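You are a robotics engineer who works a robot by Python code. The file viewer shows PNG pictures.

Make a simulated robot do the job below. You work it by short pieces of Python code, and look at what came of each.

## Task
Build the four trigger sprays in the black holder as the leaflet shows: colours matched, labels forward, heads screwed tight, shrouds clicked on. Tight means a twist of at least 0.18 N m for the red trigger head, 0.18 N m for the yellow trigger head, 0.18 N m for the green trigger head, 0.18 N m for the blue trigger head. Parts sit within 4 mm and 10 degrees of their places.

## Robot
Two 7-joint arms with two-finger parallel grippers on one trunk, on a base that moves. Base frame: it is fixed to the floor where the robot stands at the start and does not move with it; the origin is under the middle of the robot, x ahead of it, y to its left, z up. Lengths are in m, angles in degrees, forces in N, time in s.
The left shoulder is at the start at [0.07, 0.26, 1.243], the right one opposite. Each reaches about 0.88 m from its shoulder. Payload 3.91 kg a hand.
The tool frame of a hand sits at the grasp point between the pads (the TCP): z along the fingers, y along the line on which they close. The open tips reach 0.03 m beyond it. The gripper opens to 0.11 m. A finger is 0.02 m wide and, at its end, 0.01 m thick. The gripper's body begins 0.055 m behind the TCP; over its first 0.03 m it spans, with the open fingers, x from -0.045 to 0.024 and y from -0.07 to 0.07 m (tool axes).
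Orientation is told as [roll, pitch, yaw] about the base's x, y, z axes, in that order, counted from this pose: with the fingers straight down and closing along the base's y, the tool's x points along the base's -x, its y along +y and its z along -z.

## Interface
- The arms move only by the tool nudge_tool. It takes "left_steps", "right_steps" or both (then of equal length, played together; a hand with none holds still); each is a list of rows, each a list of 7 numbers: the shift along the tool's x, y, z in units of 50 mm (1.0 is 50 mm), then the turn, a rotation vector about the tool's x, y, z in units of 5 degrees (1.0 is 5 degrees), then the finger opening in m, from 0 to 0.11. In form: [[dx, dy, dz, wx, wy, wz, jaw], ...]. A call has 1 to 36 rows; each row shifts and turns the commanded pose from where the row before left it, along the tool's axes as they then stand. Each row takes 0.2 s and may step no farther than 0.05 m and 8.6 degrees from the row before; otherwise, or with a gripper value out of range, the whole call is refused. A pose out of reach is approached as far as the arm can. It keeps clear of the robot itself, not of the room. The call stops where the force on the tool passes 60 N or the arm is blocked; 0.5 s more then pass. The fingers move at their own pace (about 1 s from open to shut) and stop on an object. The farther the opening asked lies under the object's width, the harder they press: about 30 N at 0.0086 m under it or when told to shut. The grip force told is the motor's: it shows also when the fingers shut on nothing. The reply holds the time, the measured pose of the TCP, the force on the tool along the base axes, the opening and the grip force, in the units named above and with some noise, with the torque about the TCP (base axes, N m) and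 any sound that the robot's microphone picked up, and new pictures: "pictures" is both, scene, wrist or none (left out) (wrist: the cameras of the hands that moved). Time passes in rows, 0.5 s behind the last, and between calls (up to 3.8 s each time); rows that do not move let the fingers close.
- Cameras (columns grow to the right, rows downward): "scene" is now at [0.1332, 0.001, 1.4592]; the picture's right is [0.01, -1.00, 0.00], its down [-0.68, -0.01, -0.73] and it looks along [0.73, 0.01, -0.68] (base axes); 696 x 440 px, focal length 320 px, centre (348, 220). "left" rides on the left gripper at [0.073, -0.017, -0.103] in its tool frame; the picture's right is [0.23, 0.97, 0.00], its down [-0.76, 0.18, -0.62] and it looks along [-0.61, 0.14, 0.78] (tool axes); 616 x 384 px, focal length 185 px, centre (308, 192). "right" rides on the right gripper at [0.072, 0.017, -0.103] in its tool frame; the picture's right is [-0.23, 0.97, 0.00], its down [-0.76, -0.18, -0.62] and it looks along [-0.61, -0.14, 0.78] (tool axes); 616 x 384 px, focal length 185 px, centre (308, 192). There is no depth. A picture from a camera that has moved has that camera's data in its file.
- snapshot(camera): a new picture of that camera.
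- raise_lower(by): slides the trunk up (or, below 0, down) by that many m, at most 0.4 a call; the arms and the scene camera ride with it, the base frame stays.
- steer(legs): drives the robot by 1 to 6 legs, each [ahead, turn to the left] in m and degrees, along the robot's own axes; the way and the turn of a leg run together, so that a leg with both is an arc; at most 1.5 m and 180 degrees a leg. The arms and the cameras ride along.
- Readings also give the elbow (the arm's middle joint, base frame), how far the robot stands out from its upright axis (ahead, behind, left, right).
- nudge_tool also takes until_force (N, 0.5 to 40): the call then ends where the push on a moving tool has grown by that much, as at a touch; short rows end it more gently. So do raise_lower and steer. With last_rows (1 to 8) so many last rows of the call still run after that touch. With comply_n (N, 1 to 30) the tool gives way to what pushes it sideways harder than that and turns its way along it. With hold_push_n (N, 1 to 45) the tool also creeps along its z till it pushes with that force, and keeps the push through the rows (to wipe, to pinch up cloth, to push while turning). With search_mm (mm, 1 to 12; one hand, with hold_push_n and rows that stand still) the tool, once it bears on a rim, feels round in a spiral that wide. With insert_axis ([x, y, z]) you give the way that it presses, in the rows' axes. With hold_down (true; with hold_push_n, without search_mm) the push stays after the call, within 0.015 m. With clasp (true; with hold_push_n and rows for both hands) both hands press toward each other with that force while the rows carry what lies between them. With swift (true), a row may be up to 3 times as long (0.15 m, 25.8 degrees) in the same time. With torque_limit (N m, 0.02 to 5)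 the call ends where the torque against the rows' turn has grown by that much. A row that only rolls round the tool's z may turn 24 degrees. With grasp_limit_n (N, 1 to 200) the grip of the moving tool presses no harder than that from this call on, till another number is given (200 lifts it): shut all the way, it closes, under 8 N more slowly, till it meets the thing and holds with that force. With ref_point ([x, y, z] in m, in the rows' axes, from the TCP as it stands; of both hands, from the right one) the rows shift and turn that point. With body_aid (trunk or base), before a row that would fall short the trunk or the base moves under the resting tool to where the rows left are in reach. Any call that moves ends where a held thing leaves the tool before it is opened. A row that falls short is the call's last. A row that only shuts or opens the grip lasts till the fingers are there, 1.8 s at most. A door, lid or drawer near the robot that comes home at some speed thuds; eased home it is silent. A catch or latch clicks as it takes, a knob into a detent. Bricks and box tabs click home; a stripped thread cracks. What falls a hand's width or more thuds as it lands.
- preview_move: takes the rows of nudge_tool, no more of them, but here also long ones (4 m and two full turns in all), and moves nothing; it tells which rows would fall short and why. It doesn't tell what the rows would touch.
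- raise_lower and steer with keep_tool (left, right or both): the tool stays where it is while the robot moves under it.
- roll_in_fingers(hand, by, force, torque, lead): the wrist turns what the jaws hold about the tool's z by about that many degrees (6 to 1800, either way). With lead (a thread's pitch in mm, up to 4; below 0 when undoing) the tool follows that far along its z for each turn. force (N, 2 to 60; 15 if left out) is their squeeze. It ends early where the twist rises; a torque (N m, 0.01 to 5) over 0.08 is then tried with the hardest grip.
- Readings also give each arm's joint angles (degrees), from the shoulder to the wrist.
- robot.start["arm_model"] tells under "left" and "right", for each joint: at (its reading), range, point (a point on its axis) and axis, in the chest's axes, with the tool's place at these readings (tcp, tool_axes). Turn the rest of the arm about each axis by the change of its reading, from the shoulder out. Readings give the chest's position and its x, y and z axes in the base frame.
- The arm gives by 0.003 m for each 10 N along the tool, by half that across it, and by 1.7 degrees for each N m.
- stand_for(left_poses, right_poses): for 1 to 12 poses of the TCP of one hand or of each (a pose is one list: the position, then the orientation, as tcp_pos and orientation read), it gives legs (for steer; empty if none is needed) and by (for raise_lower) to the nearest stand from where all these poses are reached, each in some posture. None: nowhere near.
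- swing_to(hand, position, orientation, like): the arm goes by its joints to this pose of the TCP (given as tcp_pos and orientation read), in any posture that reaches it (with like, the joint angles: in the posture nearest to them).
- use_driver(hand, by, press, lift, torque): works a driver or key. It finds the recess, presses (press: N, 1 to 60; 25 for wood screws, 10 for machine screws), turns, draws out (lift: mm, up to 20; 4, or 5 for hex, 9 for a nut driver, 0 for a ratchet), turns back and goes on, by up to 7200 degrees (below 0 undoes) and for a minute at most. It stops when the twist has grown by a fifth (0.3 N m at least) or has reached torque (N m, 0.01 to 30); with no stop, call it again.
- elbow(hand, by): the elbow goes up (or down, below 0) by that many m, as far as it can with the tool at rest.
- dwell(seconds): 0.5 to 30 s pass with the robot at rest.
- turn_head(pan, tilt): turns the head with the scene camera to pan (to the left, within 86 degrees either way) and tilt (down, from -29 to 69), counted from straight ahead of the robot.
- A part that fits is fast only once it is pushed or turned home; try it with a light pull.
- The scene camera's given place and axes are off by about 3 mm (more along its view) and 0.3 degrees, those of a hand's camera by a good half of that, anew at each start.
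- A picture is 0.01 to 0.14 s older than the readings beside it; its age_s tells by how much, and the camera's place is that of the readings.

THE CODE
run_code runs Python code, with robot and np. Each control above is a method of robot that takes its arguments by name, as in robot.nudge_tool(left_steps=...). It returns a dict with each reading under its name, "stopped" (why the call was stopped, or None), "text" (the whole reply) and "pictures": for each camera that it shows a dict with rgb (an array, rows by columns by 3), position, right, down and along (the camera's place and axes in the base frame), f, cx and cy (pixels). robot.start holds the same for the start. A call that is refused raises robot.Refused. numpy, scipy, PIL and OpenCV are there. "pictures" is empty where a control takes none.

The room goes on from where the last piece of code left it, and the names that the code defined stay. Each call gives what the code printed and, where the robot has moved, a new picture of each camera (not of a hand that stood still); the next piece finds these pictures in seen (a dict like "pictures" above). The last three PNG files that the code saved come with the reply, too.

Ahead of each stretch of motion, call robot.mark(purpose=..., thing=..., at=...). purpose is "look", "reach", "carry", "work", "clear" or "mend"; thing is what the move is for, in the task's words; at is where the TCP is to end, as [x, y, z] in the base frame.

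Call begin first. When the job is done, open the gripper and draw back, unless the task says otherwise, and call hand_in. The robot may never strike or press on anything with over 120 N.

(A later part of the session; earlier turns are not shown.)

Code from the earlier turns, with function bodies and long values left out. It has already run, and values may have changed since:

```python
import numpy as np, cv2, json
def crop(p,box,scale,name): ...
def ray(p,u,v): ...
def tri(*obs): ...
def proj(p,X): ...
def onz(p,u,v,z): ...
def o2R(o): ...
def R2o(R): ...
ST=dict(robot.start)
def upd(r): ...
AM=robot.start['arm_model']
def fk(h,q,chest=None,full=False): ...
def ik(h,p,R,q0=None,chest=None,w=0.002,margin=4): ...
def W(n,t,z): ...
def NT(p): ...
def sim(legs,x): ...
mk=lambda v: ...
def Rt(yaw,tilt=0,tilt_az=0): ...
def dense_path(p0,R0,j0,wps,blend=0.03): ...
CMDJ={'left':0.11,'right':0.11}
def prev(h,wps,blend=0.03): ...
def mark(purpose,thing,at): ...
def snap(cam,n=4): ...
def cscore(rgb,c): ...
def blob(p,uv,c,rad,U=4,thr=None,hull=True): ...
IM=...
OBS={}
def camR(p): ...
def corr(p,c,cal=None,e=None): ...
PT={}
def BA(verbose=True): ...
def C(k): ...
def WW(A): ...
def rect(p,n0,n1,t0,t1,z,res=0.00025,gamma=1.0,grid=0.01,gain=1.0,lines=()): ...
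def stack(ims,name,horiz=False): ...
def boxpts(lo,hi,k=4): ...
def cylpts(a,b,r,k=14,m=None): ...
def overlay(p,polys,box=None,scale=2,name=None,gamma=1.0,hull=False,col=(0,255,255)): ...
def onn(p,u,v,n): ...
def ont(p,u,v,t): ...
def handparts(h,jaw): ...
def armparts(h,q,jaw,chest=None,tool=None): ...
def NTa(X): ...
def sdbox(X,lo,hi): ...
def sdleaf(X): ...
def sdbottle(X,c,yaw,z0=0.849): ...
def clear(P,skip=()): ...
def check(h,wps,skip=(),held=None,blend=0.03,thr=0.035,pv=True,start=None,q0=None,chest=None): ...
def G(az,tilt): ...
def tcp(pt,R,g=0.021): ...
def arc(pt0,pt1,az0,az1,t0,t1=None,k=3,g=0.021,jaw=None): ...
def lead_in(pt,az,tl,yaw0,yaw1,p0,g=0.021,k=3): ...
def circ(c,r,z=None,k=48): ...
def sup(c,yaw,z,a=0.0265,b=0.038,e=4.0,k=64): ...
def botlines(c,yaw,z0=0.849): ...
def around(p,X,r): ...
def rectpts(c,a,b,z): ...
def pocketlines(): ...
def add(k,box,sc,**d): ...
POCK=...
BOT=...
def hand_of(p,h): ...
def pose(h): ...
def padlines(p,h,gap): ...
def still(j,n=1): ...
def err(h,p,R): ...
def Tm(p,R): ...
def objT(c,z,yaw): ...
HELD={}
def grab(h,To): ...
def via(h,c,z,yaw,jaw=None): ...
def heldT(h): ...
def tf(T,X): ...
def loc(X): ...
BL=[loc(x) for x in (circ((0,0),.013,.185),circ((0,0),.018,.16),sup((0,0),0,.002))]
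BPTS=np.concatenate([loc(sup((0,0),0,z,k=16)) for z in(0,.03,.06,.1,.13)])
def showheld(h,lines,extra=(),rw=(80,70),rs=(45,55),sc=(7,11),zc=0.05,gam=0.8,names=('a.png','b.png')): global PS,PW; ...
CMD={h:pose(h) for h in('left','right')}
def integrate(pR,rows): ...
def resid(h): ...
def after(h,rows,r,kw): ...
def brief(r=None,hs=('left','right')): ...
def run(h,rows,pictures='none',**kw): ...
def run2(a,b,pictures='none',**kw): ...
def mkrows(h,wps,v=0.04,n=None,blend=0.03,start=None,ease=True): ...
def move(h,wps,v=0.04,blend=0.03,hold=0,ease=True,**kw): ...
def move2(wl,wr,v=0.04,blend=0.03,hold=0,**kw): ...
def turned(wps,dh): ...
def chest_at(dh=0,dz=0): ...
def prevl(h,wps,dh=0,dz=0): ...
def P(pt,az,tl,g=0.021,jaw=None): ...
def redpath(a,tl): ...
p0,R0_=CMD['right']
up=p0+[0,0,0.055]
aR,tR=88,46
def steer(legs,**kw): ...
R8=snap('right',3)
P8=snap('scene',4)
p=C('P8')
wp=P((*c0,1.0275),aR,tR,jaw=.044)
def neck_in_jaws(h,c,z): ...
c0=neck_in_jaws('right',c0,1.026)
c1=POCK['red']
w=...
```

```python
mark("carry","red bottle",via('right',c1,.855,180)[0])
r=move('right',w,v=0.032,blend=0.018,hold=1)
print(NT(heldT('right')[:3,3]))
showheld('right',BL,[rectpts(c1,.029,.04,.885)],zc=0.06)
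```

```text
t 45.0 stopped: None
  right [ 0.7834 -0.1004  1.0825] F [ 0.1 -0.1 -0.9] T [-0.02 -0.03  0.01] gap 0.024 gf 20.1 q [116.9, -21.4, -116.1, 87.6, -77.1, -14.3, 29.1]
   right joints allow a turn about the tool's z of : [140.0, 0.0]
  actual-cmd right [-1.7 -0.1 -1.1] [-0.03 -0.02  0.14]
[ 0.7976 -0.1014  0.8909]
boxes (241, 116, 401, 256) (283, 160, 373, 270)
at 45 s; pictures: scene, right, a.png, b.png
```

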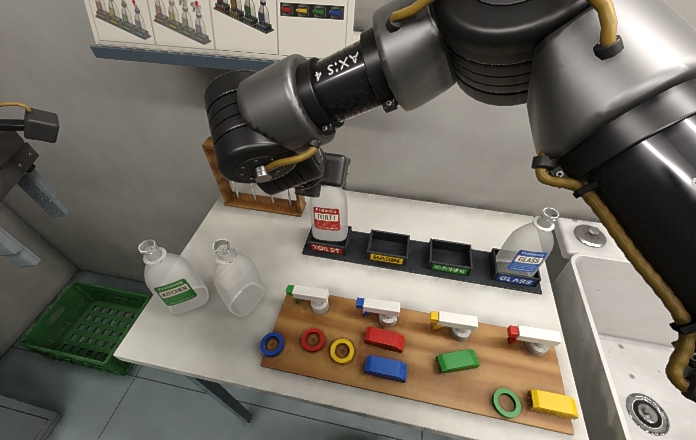

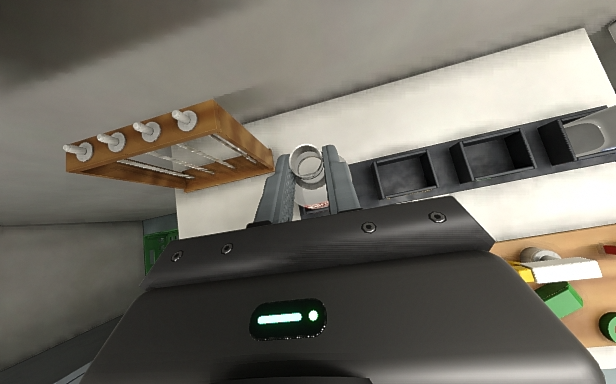

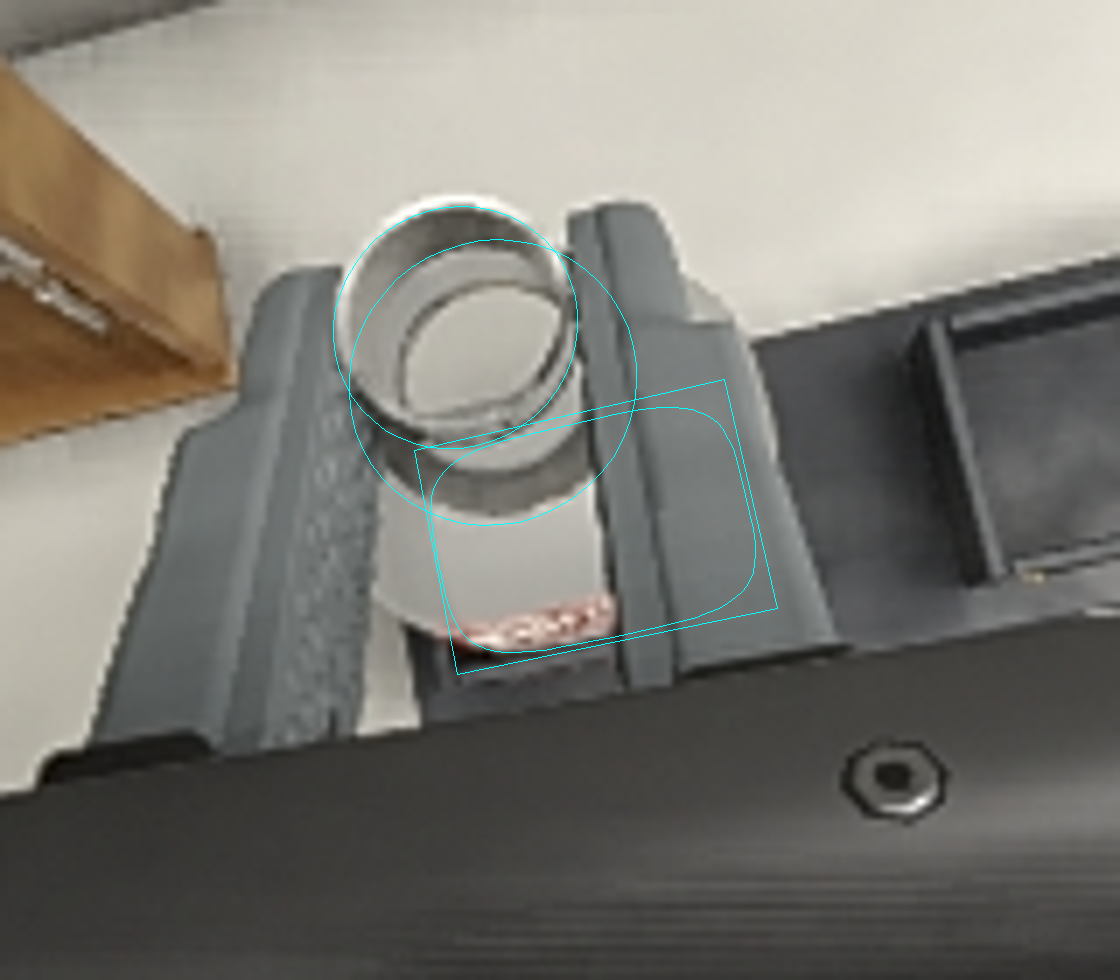

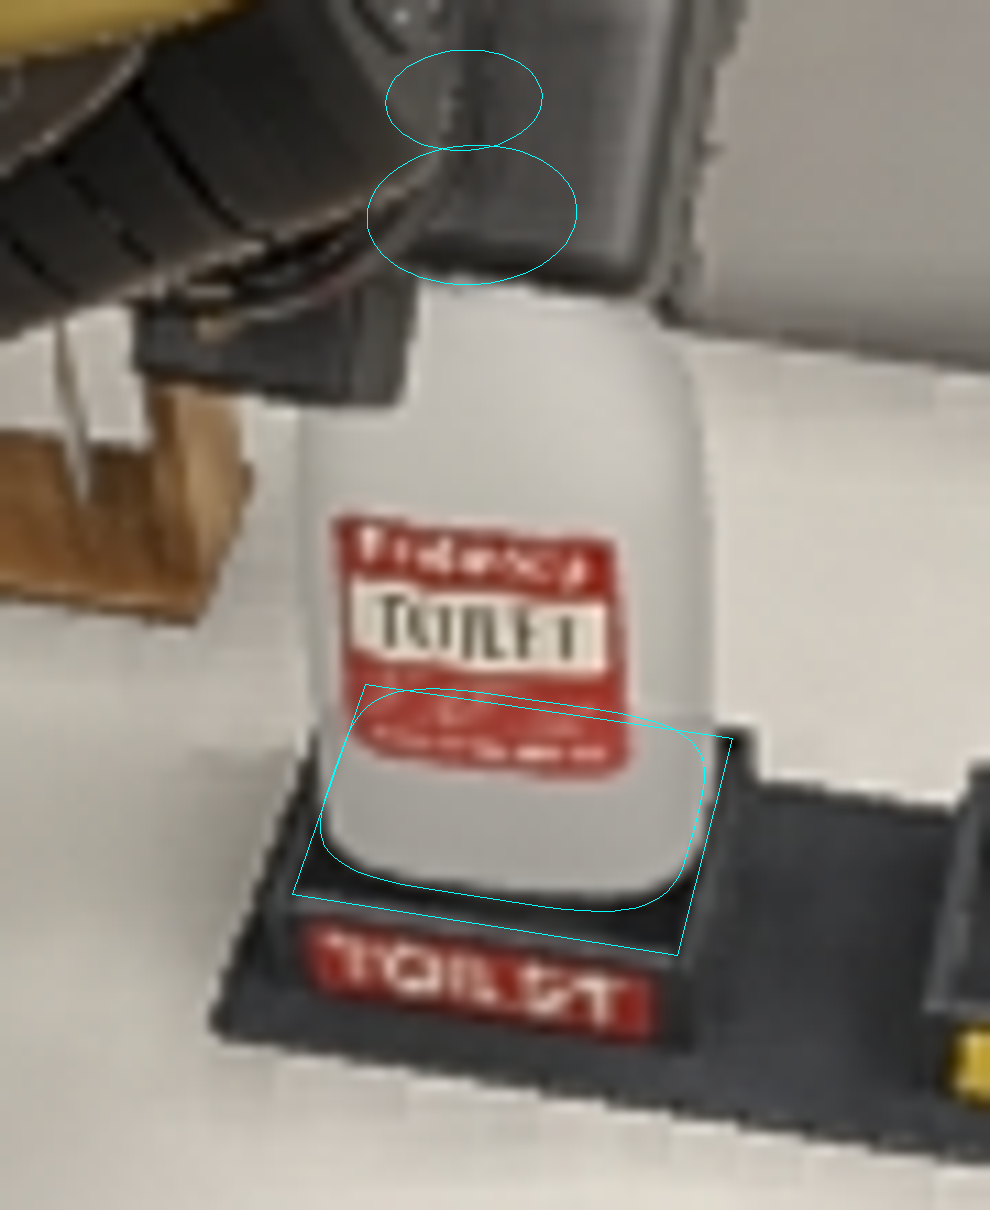

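```python
c1b=c1+[-0.0005,0]
r=move('right',[via('right',c1b,.849,180)],v=0.0045,blend=0,ease=False,until_force=3)
print(NT(heldT('right')[:3,3]))
showheld('right',BL,[rectpts(c1,.029,.04,.885)],zc=0.08)
```

```text
t 47.7 stopped: stopped in row 10 (right hand): the force on the tool changed by as much as was asked; the commanded pose now lies on the row's line, as far along as the tool got
  right [ 0.7836 -0.0992  1.0458] F [ 0.4 -0.1  0.3] T [-0.   -0.01 -0.01] gap 0.024 gf 19.6 q [112.6, -22.7, -118.9, 86.2, -75.9, -17.4, 30.0]
   right joints allow a turn about the tool's z of : [140.0, 0.0]
   stopped in row 10 (right hand) : the force on the tool changed by as much as was asked; the commanded pose now lies on the row's line, as far along as the tool got
  (re-based) right (array([-0. ,  0.7,  5.4]), array([-0.  , -0.03,  0.2 ]))
[ 0.7988 -0.1005  0.8544]
boxes (240, 114, 400, 254) (283, 164, 373, 274)
at 48 s; pictures: scene, right, a.png, b.png
```

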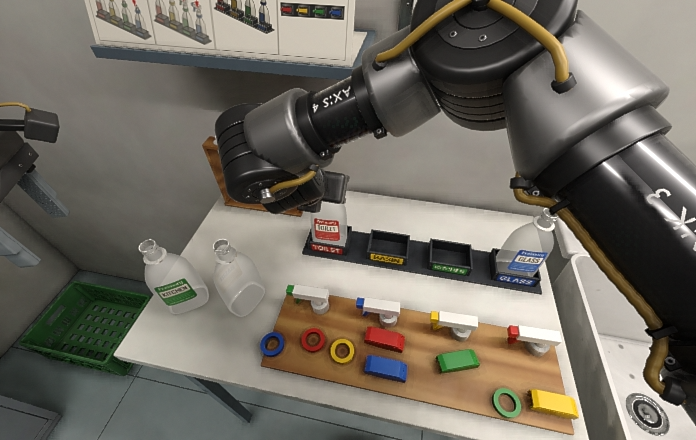

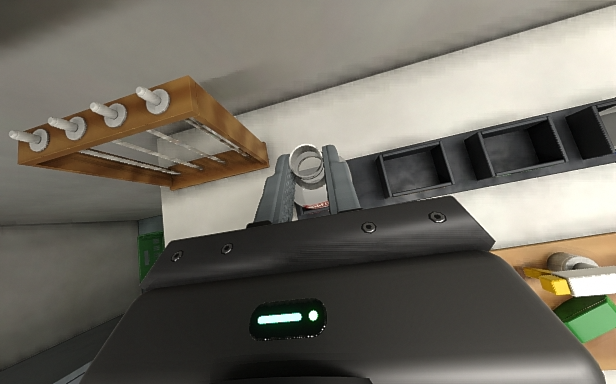

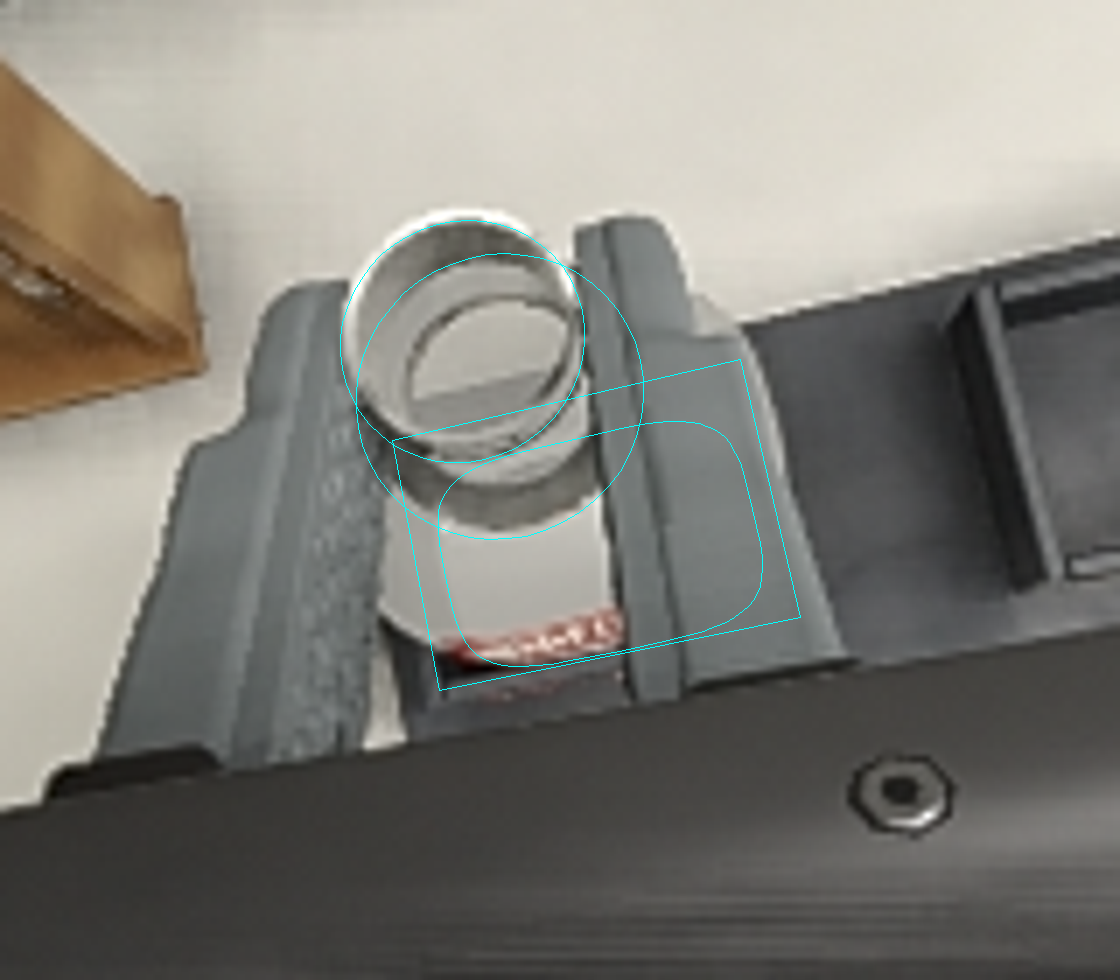

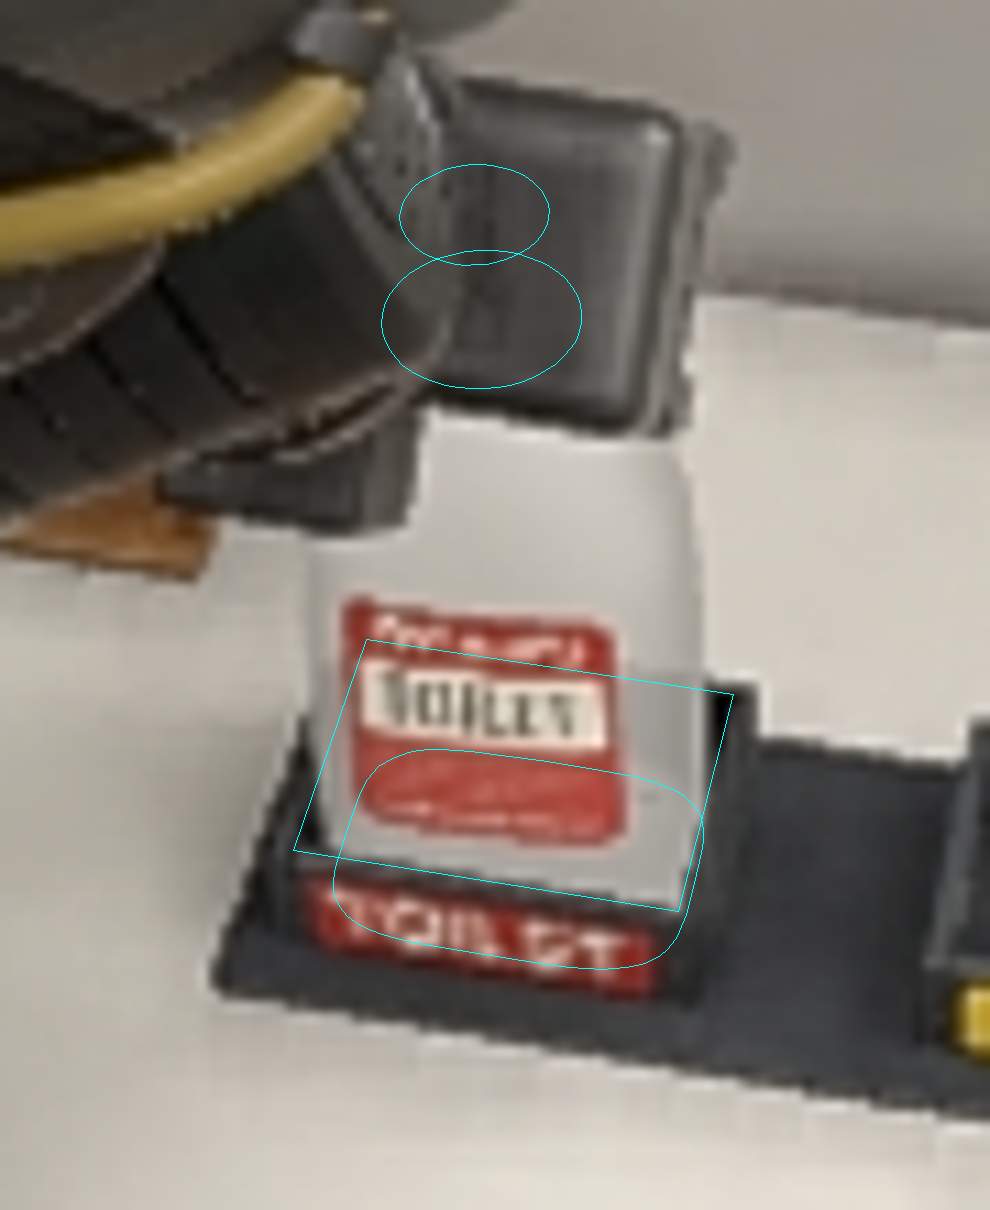

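```python
IM['R9']=(snap('right',3),'right',1)
BOT['red']=(np.array([0.7995,-0.1005]),180,.8545)
p0,R0_=CMD['right']
aG,tG=-35,22
wr=[(p0+W(-.02,-.005,.045),R0_,.05),P((.70,-.25,1.07),25,38),P((.526,-.46,.97),60,28,jaw=.066)]
wl=[P((.6003,.1505,1.08),aG,tG,jaw=.052)]
check('right',wr,start=CMD['right'],skip=[('bot_red','f1'),('bot_red','f2')]);check('left',wl,start=CMD['left'])
mark("clear","red bottle",wr[-1][0])
run('right',still(.05))
r=move2(wl,wr,v=0.042,hold=1)
L9=snap('left',3);IM['L9']=(L9,'left',1);IM['R10']=(snap('right',3),'right',1);IM['P9']=(snap('scene',4),'scene',1)
p=C('L9');overlay(p,botlines(*BOT['green'][:2])+botlines(*BOT['yellow'][:2])+pocketlines(),around(p,W(.62,.09,.98),(110,110)),6,'a.png')
```

```text
near: {} ikerr 62.8 q [ 119.   73. -146.  143.  -34.   -3.  -89.]
  right hand would fall short: row 7, 8, 9, 10, 11, 12, 13 (row 7: joint 3, 4 at its end (1 is at the shoulder); short by 0.029 m and 4.0 degrees; the last pose is in reach with the trunk moved by 0.15 m; with body_aid the robot looks for a place from which the rows are in reach)
 near: {'bot_green': (34, 'f1', 1.0)} ikerr 0.0 q [ 141.   67. -130.  135.  -62.   10.  -66.]
  every row is in reach
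t 48.4 stopped: None
  right [ 0.7835 -0.0989  1.0456] F [-0.7  0.2  0.6] T [-0.01  0.   -0.03] gap 0.05 gf 0.1 q [112.6, -22.8, -118.9, 86.1, -75.9, -17.4, 30.0]
   right_mean force : [0.15, -0.06, 0.14]
   right joints allow a turn about the tool's z of : [140.0, 0.0]
  actual-cmd right [ 0.   0.3 -0.2] [-0.02 -0.01  0.  ]
t 51.4 stopped: None
  left [0.5651 0.176  1.1292] F [-0.2 -1.   0.2] T [ 0.03 -0.02  0.02] gap 0.061 gf 0.0 q [145.1, 64.5, -127.4, 132.5, -74.0, 22.5, -84.2]
  right [ 0.6659 -0.2837  1.0711] F [ 0.3  0.7 -0.3] T [ 0.02  0.02 -0.02] gap 0.0529 gf 0.1 q [140.0, -3.5, -141.3, 143.7, -29.4, -34.1, 13.1]
   right hand out of reach, approached as far as the arm can : row 7 (row 7: joint 4 at its end (1 is at the shoulder); short by 0.008 m and 1.0 degrees)
   left joints allow a turn about the tool's z of : [80.0, -250.0]
   right joints allow a turn about the tool's z of : [160.0, -180.0]
  actual-cmd left [-28.9  19.9  29.1] [  8.8    6.5  -16.98]
  actual-cmd right [143.9 182.6  84.6] [  5.79  -6.26 -29.88]
at 51 s; pictures: scene, right, left, a.png
```

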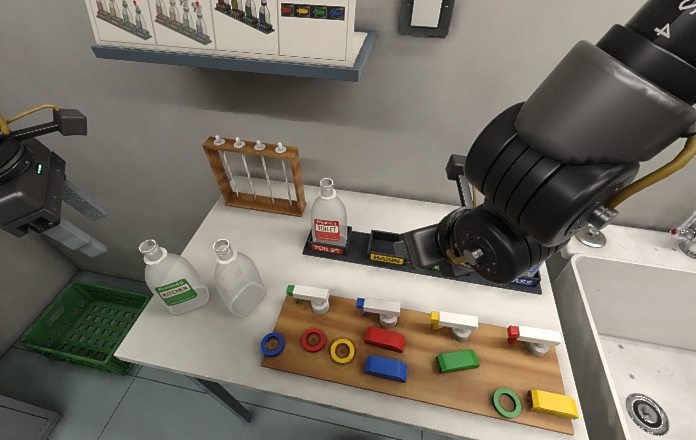

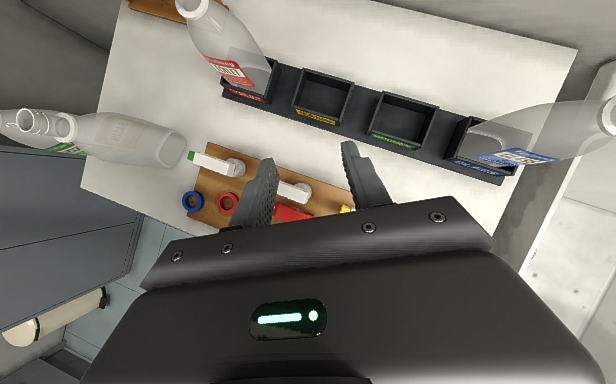

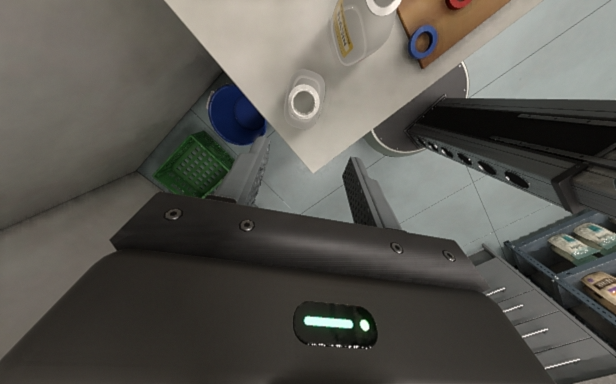

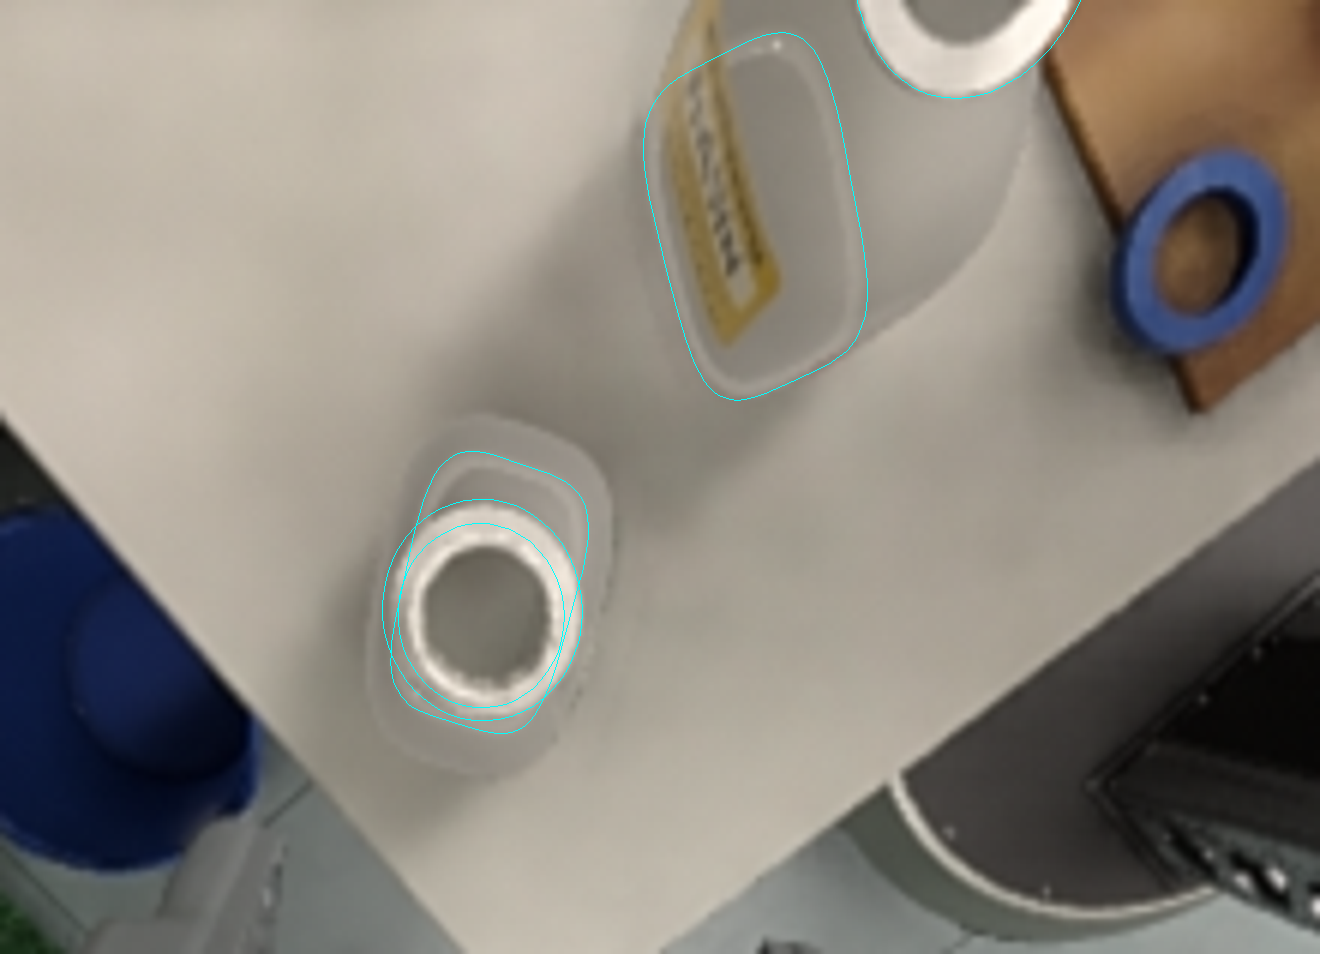

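```python
for h in CMD: CMD[h]=pose(h)
CMDJ['left']=0.061;CMDJ['right']=0.053
def short(r): return any('out of reach' in k for k in r)
def after(h,rows,r,kw):
    CMDJ[h]=rows[-1][6];CMD[h]=integrate(CMD[h],rows)
    if r['stopped'] or short(r) or any(k in kw for k in('hold_push_n','comply_n','search_mm')):
        print('  (re-based)',h,resid(h));CMD[h]=pose(h)
    else: print('  actual-cmd',h,*resid(h))
_check=check
def check(h,wps,must=True,**kw):
    kw.setdefault('start',CMD[h]);kw['pv']=False;q=_check(h,wps,**kw);t=prev(h,wps,kw.get('blend',0.03));print('  ',t)
    if must: assert t.startswith('every row'),t
    return q
for dz in (0,0.08,0.13,0.18):
    print('dz',dz)
    print(' green',prevl('left',[P((.6,.15,1.085),-35,22),P((.6,.15,1.026),-35,22),P((.6,.15,1.08),-35,22),P((.715,.11,1.08),-45,22),P((.715,-.1,1.08),-55,22)],0,dz)[:150])
    for a,tl in((60,20),(90,15),(0,0)):
        print(' gring',a,tl,prevl('right',[P((.68,-.45,1.05),45,25),P((.526,-.46,.95),a,tl),P((.526,-.46,.865),a,tl),P((.56,-.45,1.05),a,tl),P((.798,-.371,1.06),a,tl)],0,dz)[:150])
    for a,tl in((-70,45),(-45,45)):
        print(' rring',a,tl,prevl('left',[P((.6,.0,1.1),-60,30),P((.564,-.124,.95),a,tl),P((.564,-.124,.865),a,tl),P((.6,-.124,1.02),a,tl),P((.799,-.1,1.06),-30,tl)],0,dz)[:150])
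```

```text
dz 0
 green every row is in reach
 gring 60 20 right hand would fall short: row 1, 2, 3, 4, 5 (row 1: joint 3, 4 at its end (1 is at the shoulder); short by 0.161 m and 17.0 degrees; another postur
 gring 90 15 right hand would fall short: row 1, 2, 3, 4, 5 (row 1: joint 3, 4 at its end (1 is at the shoulder); short by 0.161 m and 17.0 degrees; another postur
 gring 0 0 right hand would fall short: row 1, 2, 3, 4, 5 (row 1: joint 3, 4 at its end (1 is at the shoulder); short by 0.161 m and 17.0 degrees; another postur
 rring -70 45 left hand would fall short: row 2 (row 2: joint 3, 4 at its end (1 is at the shoulder); short by 0.136 m and 13.0 degrees; another posture of the arm 
 rring -45 45 left hand would fall short: row 2, 3, 4, 5 (row 2: joint 3, 4 at its end (1 is at the shoulder); short by 0.172 m and 18.0 degrees; another posture of
dz 0.08
 green every row is in reach
 gring 60 20 right hand would fall short: row 1, 2, 3, 4, 5 (row 1: joint 3, 4 at its end (1 is at the shoulder); short by 0.179 m and 17.0 degrees; another postur
 gring 90 15 right hand would fall short: row 1, 2, 3, 4, 5 (row 1: joint 3, 4 at its end (1 is at the shoulder); short by 0.179 m and 17.0 degrees; another postur
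 gring 0 0 right hand would fall short: row 1, 2, 3, 4, 5 (row 1: joint 3, 4 at its end (1 is at the shoulder); short by 0.179 m and 17.0 degrees; another postur
 rring -70 45 every row is in reach
 rring -45 45 left hand would fall short: row 2 (row 2: joint 3, 4 at its end (1 is at the shoulder); short by 0.132 m and 16.0 degrees; another posture of the arm 
dz 0.13
 green every row is in reach
 gring 60 20 right hand would fall short: row 1, 2, 4, 5 (row 1: joint 3, 4 at its end (1 is at the shoulder); short by 0.206 m and 18.0 degrees; another posture o
 gring 90 15 right hand would fall short: row 1, 4 (row 1: joint 3, 4 at its end (1 is at the shoulder); short by 0.206 m and 18.0 degrees; another posture of the 
 gring 0 0 right hand would fall short: row 1, 4 (row 1: joint 3, 4 at its end (1 is at the shoulder); short by 0.206 m and 18.0 degrees; another posture of the 
 rring -70 45 every row is in reach
 rring -45 45 every row is in reach
dz 0.18
 green every row is in reach
 gring 60 20 right hand would fall short: row 1, 4 (row 1: joint 3, 4 at its end (1 is at the shoulder); short by 0.231 m and 17.0 degrees; another posture of the 
 gring 90 15 right hand would fall short: row 1, 4 (row 1: joint 3, 4 at its end (1 is at the shoulder); short by 0.231 m and 17.0 degrees; another posture of the 
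 gring 0 0 right hand would fall short: row 1, 4 (row 1: joint 3, 4 at its end (1 is at the shoulder); short by 0.231 m and 17.0 degrees; another posture of the 
 rring -70 45 every row is in reach
 rring -45 45 every row is in reach
at 51 s; pictures: scene
```

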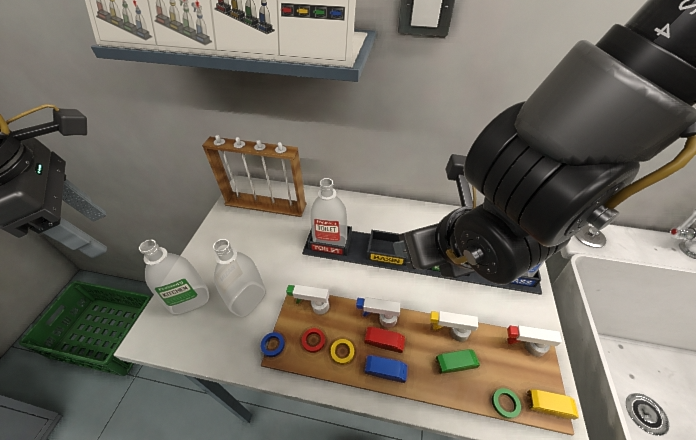

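```python
q=np.array(ST['right_joint angles'])
for q4 in (144,135,120):
    out=[]
    for q5 in (-84,-60,-30,0,30,60,84):
        qq=q.copy();qq[3]=q4;qq[4]=q5;_,_,pts,_=fk('right',qq,full=True);out.append(round(np.linalg.norm(pts[5]-pts[1]),3))
    print(q4,out)
_,_,pts,_=fk('right',q,full=True);print(NTa(pts))
rng=np.random.default_rng(0)
def sols(h,p,R,chest,n=14):
    rg=np.array(AM[h]['range']);out=[]
    for i in range(n):
        q0=rng.uniform(rg[:,0]+5,rg[:,1]-5);q0[0]=rng.uniform(20,150);q0[3]=rng.uniform(60,135);q0[6]=0
        q,e,er=ik(h,p,R,q0,chest,w=0.0005,margin=3)
        if e<0.001 and er<0.5: out.append(q)
    return sorted(out,key=lambda q:q[2])
for dz in (0,0.1,0.16):
    for a,tl in((60,20),(0,0)):
        w_=P((.526,-.46,.865),a,tl);s_=sols('right',w_[0],w_[1],chest_at(0,dz),8);print(dz,a,tl,len(s_),[np.round(x).tolist() for x in s_[:1]+s_[-1:]])
cur=(*CMD['right'],None)
for dz in (0.1,0.16):
    for mid in ((.66,-.42,1.0),(.62,-.42,.97)):
        print(dz,mid,prevl('right',[cur,P(mid,50,20),P((.526,-.46,.93),60,15),P((.526,-.46,.865),60,15),P((.54,-.46,.94),60,15),P((.7,-.4,1.0),50,15),P((.798,-.371,1.06),45,15)],0,dz))
```

```text
144 [np.float64(0.293), np.float64(0.287), np.float64(0.281), np.float64(0.279), np.float64(0.281), np.float64(0.287), np.float64(0.293)]
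135 [np.float64(0.33), np.float64(0.328), np.float64(0.327), np.float64(0.327), np.float64(0.327), np.float64(0.328), np.float64(0.33)]
120 [np.float64(0.39), np.float64(0.395), np.float64(0.4), np.float64(0.402), np.float64(0.4), np.float64(0.395), np.float64(0.39)]
[[ 0.3254 -0.4292  1.2441]
 [ 0.3355 -0.5008  1.2442]
 [ 0.4068 -0.4838  1.3309]
 [ 0.5877 -0.4223  1.5169]
 [ 0.56   -0.3344  1.3017]
 [ 0.5683 -0.3413  1.2249]
 [ 0.5967 -0.3254  1.1805]]
0 60 20 0 []
0 0 0 0 []
0.1 60 20 5 [[72.0, 52.0, -144.0, 136.0, -3.0, -52.0, -105.0], [-22.0, -16.0, 12.0, 136.0, 33.0, -107.0, 78.0]]
0.1 0 0 3 [[78.0, 29.0, -135.0, 134.0, -56.0, -41.0, 15.0], [67.0, 36.0, -116.0, 134.0, -74.0, -41.0, 15.0]]
0.16 60 20 3 [[41.0, 58.0, -108.0, 126.0, -15.0, -48.0, -117.0], [66.0, -9.0, 144.0, 124.0, 81.0, -53.0, -95.0]]
0.16 0 0 3 [[49.0, 40.0, -101.0, 123.0, -74.0, -46.0, -3.0], [42.0, 41.0, -90.0, 122.0, -81.0, -47.0, -5.0]]
0.1 (0.66, -0.42, 1.0) right hand would fall short: row 3, 5 (row 3: joint 3, 4 at its end (1 is at the shoulder); short by 0.068 m and 5.0 degrees; another posture of the arm reaches the last pose; with body_aid the robot looks for a place from which the rows are in reach)
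0.1 (0.62, -0.42, 0.97) right hand would fall short: row 3, 5 (row 3: joint 3, 4 at its end (1 is at the shoulder); short by 0.061 m and 6.0 degrees; another posture of the arm reaches the last pose; with body_aid the robot looks for a place from which the rows are in reach)
0.16 (0.66, -0.42, 1.0) every row is in reach
0.16 (0.62, -0.42, 0.97) every row is in reach
at 51 s; pictures: scene
```

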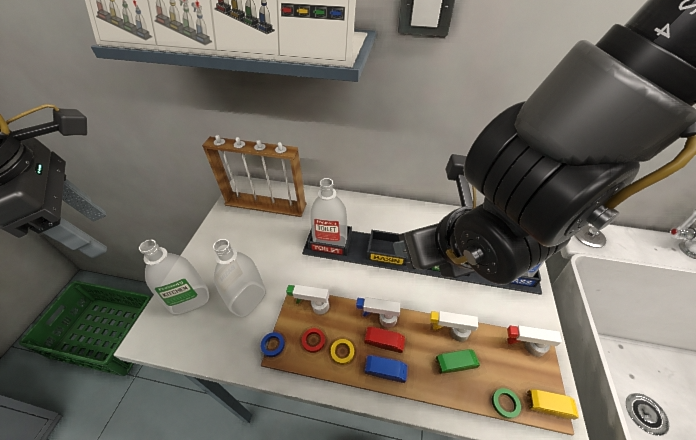

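```python
curl=(*CMD['left'],None)
def greenpath(a,tl): return [P((.6003,.1505,1.08),a,tl,jaw=.05),P((.6003,.1505,1.027),a,tl,jaw=.044),P((.6003,.1505,1.08),a,tl,jaw=.025),P((.71,.11,1.085),a-10,tl),P((.712,-.1,1.085),a-22,tl),P((.72,-.26,1.085),a-34.5,tl),P((.798,-.371,1.08),a-34.5,tl),P((.798,-.371,1.03),a-34.5,tl)]
for a,tl in((-35,22),(-35,32),(-25,32)):
    print(a,tl,prevl('left',[curl]+greenpath(a,tl),0,0.16))
    _check('left',greenpath(a,tl),skip=['bot_green'],pv=False,chest=chest_at(0,.16),start=CMD['left'])
def yelpath(a,tl): return [P((.72,-.1,1.09),-70,25),P((.624,.033,1.08),a,tl,jaw=.05),P((.624,.033,1.027),a,tl,jaw=.044),P((.624,.033,1.08),a,tl,jaw=.025),P((.71,-.03,1.09),a+30,tl),P((.715,-.17,1.09),a+80,tl),P((.799,-.236,1.08),a+108,tl),P((.799,-.236,1.03),a+108,tl)]
for a,tl in((-130,15),(-140,10),(-150,0),(-110,15)):
    print(a,tl,prevl('left',[curl]+yelpath(a,tl),0,0.16))
    _check('left',yelpath(a,tl),skip=['bot_yellow','bot_green'],pv=False,chest=chest_at(0,.16),start=CMD['left'])
```

```text
-35 22 every row is in reach
 near: {} ikerr 0.0 q [  90.  -21. -123.   57.  -39.   14.  -79.]
-35 32 every row is in reach
 near: {} ikerr 0.0 q [  88.  -13. -120.   67.  -30.    5.  -80.]
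-25 32 every row is in reach
 near: {} ikerr 0.0 q [  89.  -13. -120.   70.  -31.   -3.  -70.]
-130 15 every row is in reach
 near: {'shelf': (28, 'motor', 0.93)} ikerr 0.0 q [  93.   -8. -117.   75.  -55.   -3.  -34.]
-140 10 every row is in reach
 near: {'shelf': (16, 'j6', 0.99), 'leaflet': (29, 'j6', 0.97)} ikerr 0.0 q [  93.  -10. -118.   69.  -56.    6.  -47.]
-150 0 every row is in reach
 near: {'shelf': (22, 'j6', 0.95), 'leaflet': (28, 'j6', 0.95)} ikerr 0.0 q [  92.  -19. -124.   52.  -62.   22.  -64.]
-110 15 every row is in reach
 near: {'shelf': (17, 'cam', 0.86), 'leaflet': (32, 'cam', 0.86)} ikerr 0.0 q [  93.  -12. -118.   73.  -60.   -4.  -13.]
at 51 s; pictures: scene
```

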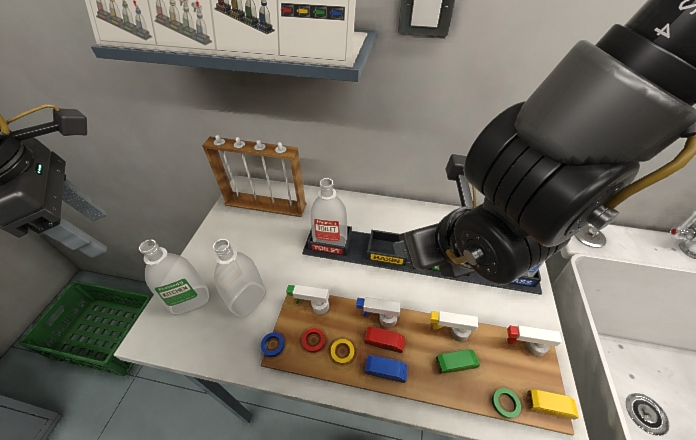

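```python
aG,tG=-35,28
wl=[P((.6003,.1505,1.075),aG,tG,jaw=.05)]
mark("reach","green bottle",wl[-1][0])
r=upd(robot.raise_lower(by=0.16,keep_tool='both'));brief(r);print(r['chest position'],r['trunk travel left (down, up)'])
for h in CMD: print(resid(h));CMD[h]=pose(h)
wr=[P((.62,-.40,.99),50,22,jaw=.06),P((.526,-.46,.925),60,15,jaw=.066)]
check('right',wr);check('left',wl)
r=move2(wl,wr,v=0.04,hold=1)
IM['L11']=(snap('left',3),'left',1);IM['R11']=(snap('right',3),'right',1);IM['P11']=(snap('scene',4),'scene',1)
p=C('L11');overlay(p,botlines(*BOT['green'][:2])+botlines(*BOT['yellow'][:2])+pocketlines(),around(p,W(.61,.12,.98),(100,90)),7,'a.png')
p=C('R11');overlay(p,[circ(NT(PT['ring_green']),r_,z) for r_ in(.015,.023) for z in(.869,)],around(p,PT['ring_green'],(130,90)),5.5,'b.png')
```

```text
t 54.2 stopped: None
  left [0.5648 0.1761 1.1272] F [-0.7  0.3  0. ] T [-0.01  0.04  0.06] gap 0.061 gf 0.0 q [121.5, 65.4, -136.3, 131.7, -57.8, -3.5, -90.1]
  right [ 0.6659 -0.2842  1.0707] F [ 0.8  0.1 -0.5] T [-0.02  0.02  0.  ] gap 0.0529 gf 0.0 q [108.3, -6.8, -146.8, 134.0, -39.8, -55.8, 13.1]
[0.293, -0.1735, 1.4011] [-0.913, 0.027]
(array([-0.2,  0.3, -1.8]), array([ 0.11, -0.06, -0.07]))
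(array([ 0. , -0.5, -0.4]), array([-0.02, -0.03,  0.  ]))
 near: {'head_red': (31, 'f1', 0.82)} ikerr 0.0 q [  77.   45. -145.  137.  -18.  -53.  -86.]
   every row is in reach
 near: {'bot_green': (28, 'f1', 0.99)} ikerr 0.0 q [ 110.   73. -136.  130.  -37.  -15.  -87.]
   every row is in reach
t 57.0 stopped: None
  left [0.5912 0.1572 1.0953] F [-0.1  0.6  0.1] T [-0.03 -0.    0.01] gap 0.0511 gf 0.1 q [101.9, 74.6, -124.7, 129.8, -41.2, -14.5, -87.6]
  right [ 0.5237 -0.4607  0.9448] F [-0.2  0.2  0. ] T [-0.01  0.   -0.03] gap 0.0661 gf 0.1 q [64.8, 51.5, -124.0, 136.1, -35.0, -52.0, -84.4]
   left joints allow a turn about the tool's z of : [80.0, -260.0]
   right joints allow a turn about the tool's z of : [260.0, -90.0]
  actual-cmd left [-0.7 -0.3  1.3] [-0.24  0.02 -0.17]
  actual-cmd right [-1.   0.4  0.8] [ 0.34  0.05 -0.18]
at 57 s; pictures: scene, right, left, a.png, b.png
```

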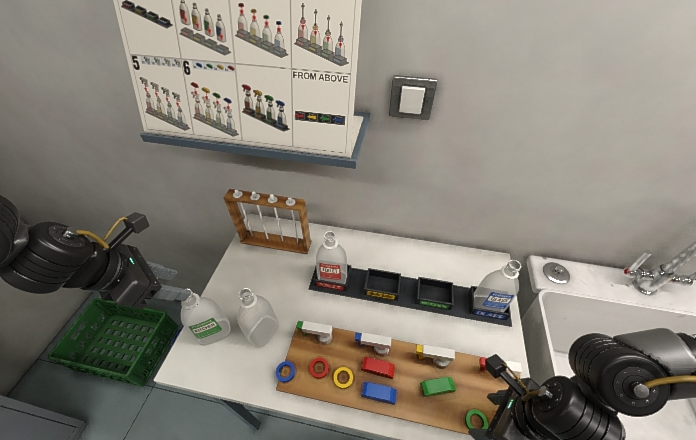

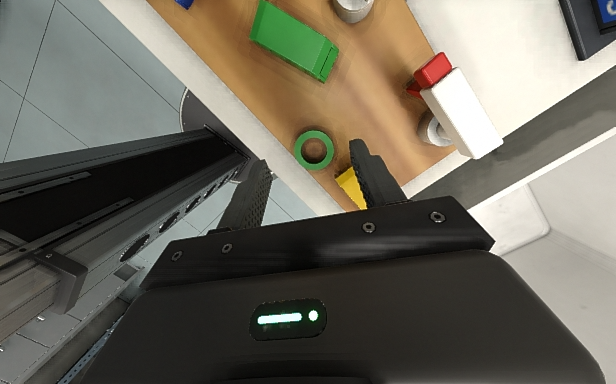

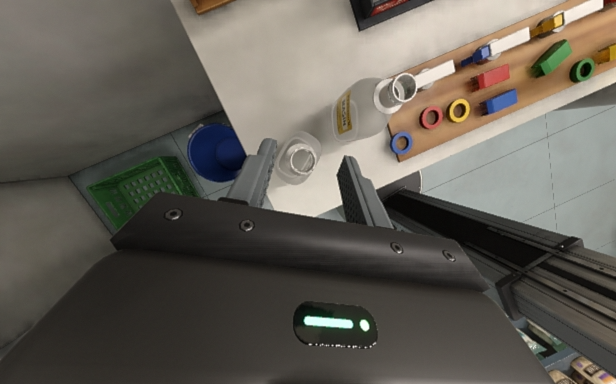

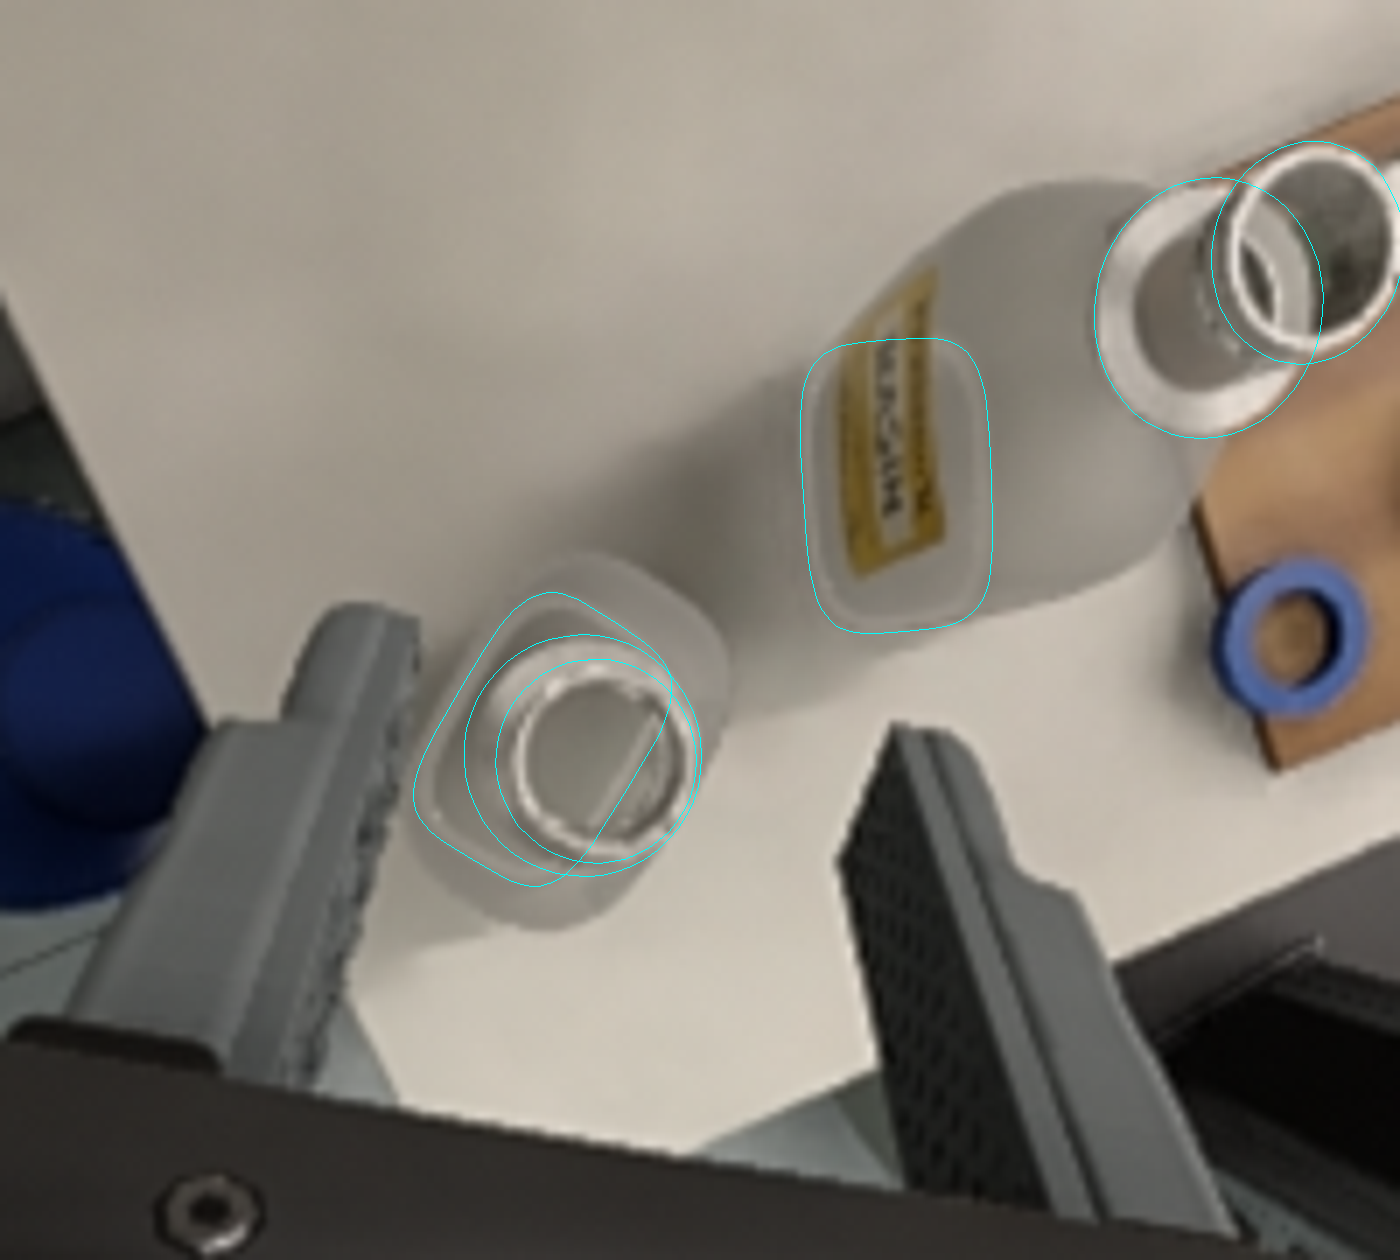

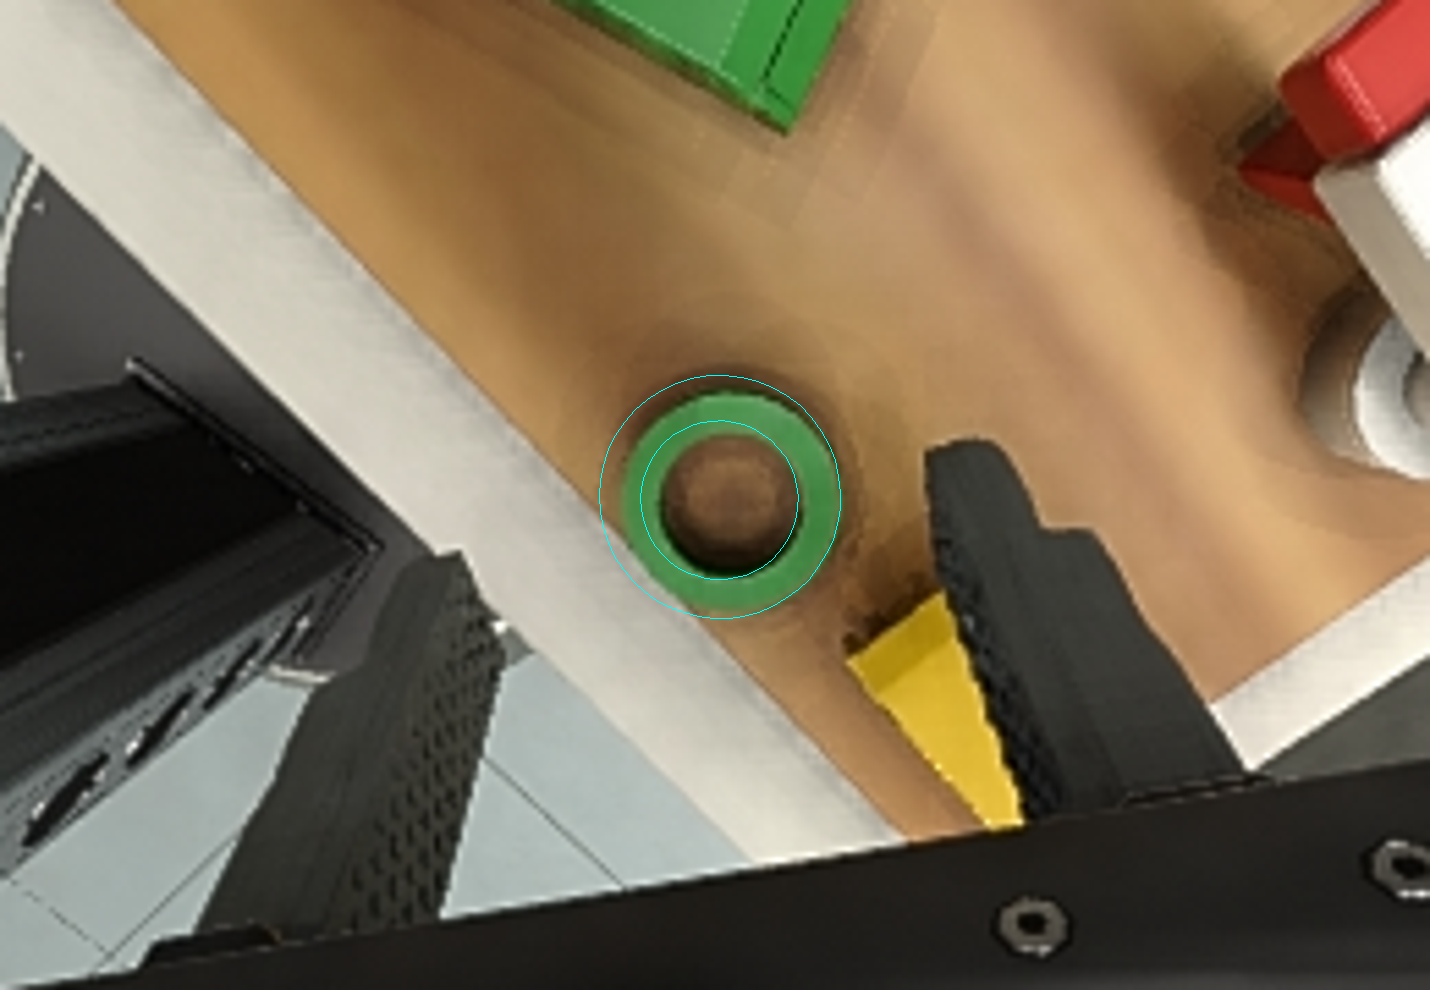

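```python
bx=around(C('L11'),W(.61,.12,.98),(100,90));add('L11',bx,7,top_green=(606,763),top_yellow=(1315,248))
bx9=around(C('L9'),W(.62,.09,.98),(110,110));add('L9',bx9,6,top_green=(485,613))
c0=NT(onz(C('L11'),*OBS[('L11','top_green')],1.0345))[:2];cy=NT(onz(C('L11'),*OBS[('L11','top_yellow')],1.0345))[:2];print(c0,cy)
c0=(c0*0.6+BOT['green'][0]*0.4)
wp=P((*c0,1.026),aG,tG,jaw=.044)
mark("reach","green bottle",wp[0])
r=run('left',mkrows('left',[wp],v=0.022)+still(.044)+still(0),grasp_limit_n=22)
assert 0.021<ST['left_finger_gap']<0.028
c0=neck_in_jaws('left',c0,1.026);print(c0)
grab('left',objT(c0,.849,214.5));c1=POCK['green']
w=[via('left',c0,.90,214.5),via('left',(.722,.12),.915,205),via('left',(.715,-.1),.925,190),via('left',(.725,-.25),.92,180),via('left',c1,.908,180),via('left',c1,.892,180)]
check('left',w,skip=['bot_green'],held=tf(HELD['left'],BPTS),blend=0.025)
showheld('left',BL,zc=0.1)
```

```text
[0.5998 0.1494] [0.6244 0.0324]
t 59.7 stopped: None
  left [0.5927 0.1559 1.0472] F [-0.   0.2 -0.5] T [-0.03 -0.02  0.02] gap 0.0238 gf 17.6 q [91.6, 72.8, -123.8, 125.9, -33.1, -18.0, -93.8]
   left_mean force : [0.02, 0.01, -0.11]
   left joints allow a turn about the tool's z of : [80.0, -260.0]
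  actual-cmd left [ 0.4 -0.3  3.1] [-0.28 -0.15 -0.31]
[0.5999 0.1498]
 near: {'table': (-3, 'held', 0.0), 'holder': (6, 'held', 1.0), 'head_green': (32, 'held', 0.53), 'bot_yellow': (19, 'held', 0.39), 'bot_red': (26, 'held', 0.49)} ikerr 0.0 q [  91.  -14. -112.   66.  -42.    7.  -83.]
   every row is in reach
boxes (220, 91, 380, 231) (154, 258, 244, 368)
at 60 s; pictures: scene, left, a.png, b.png
```

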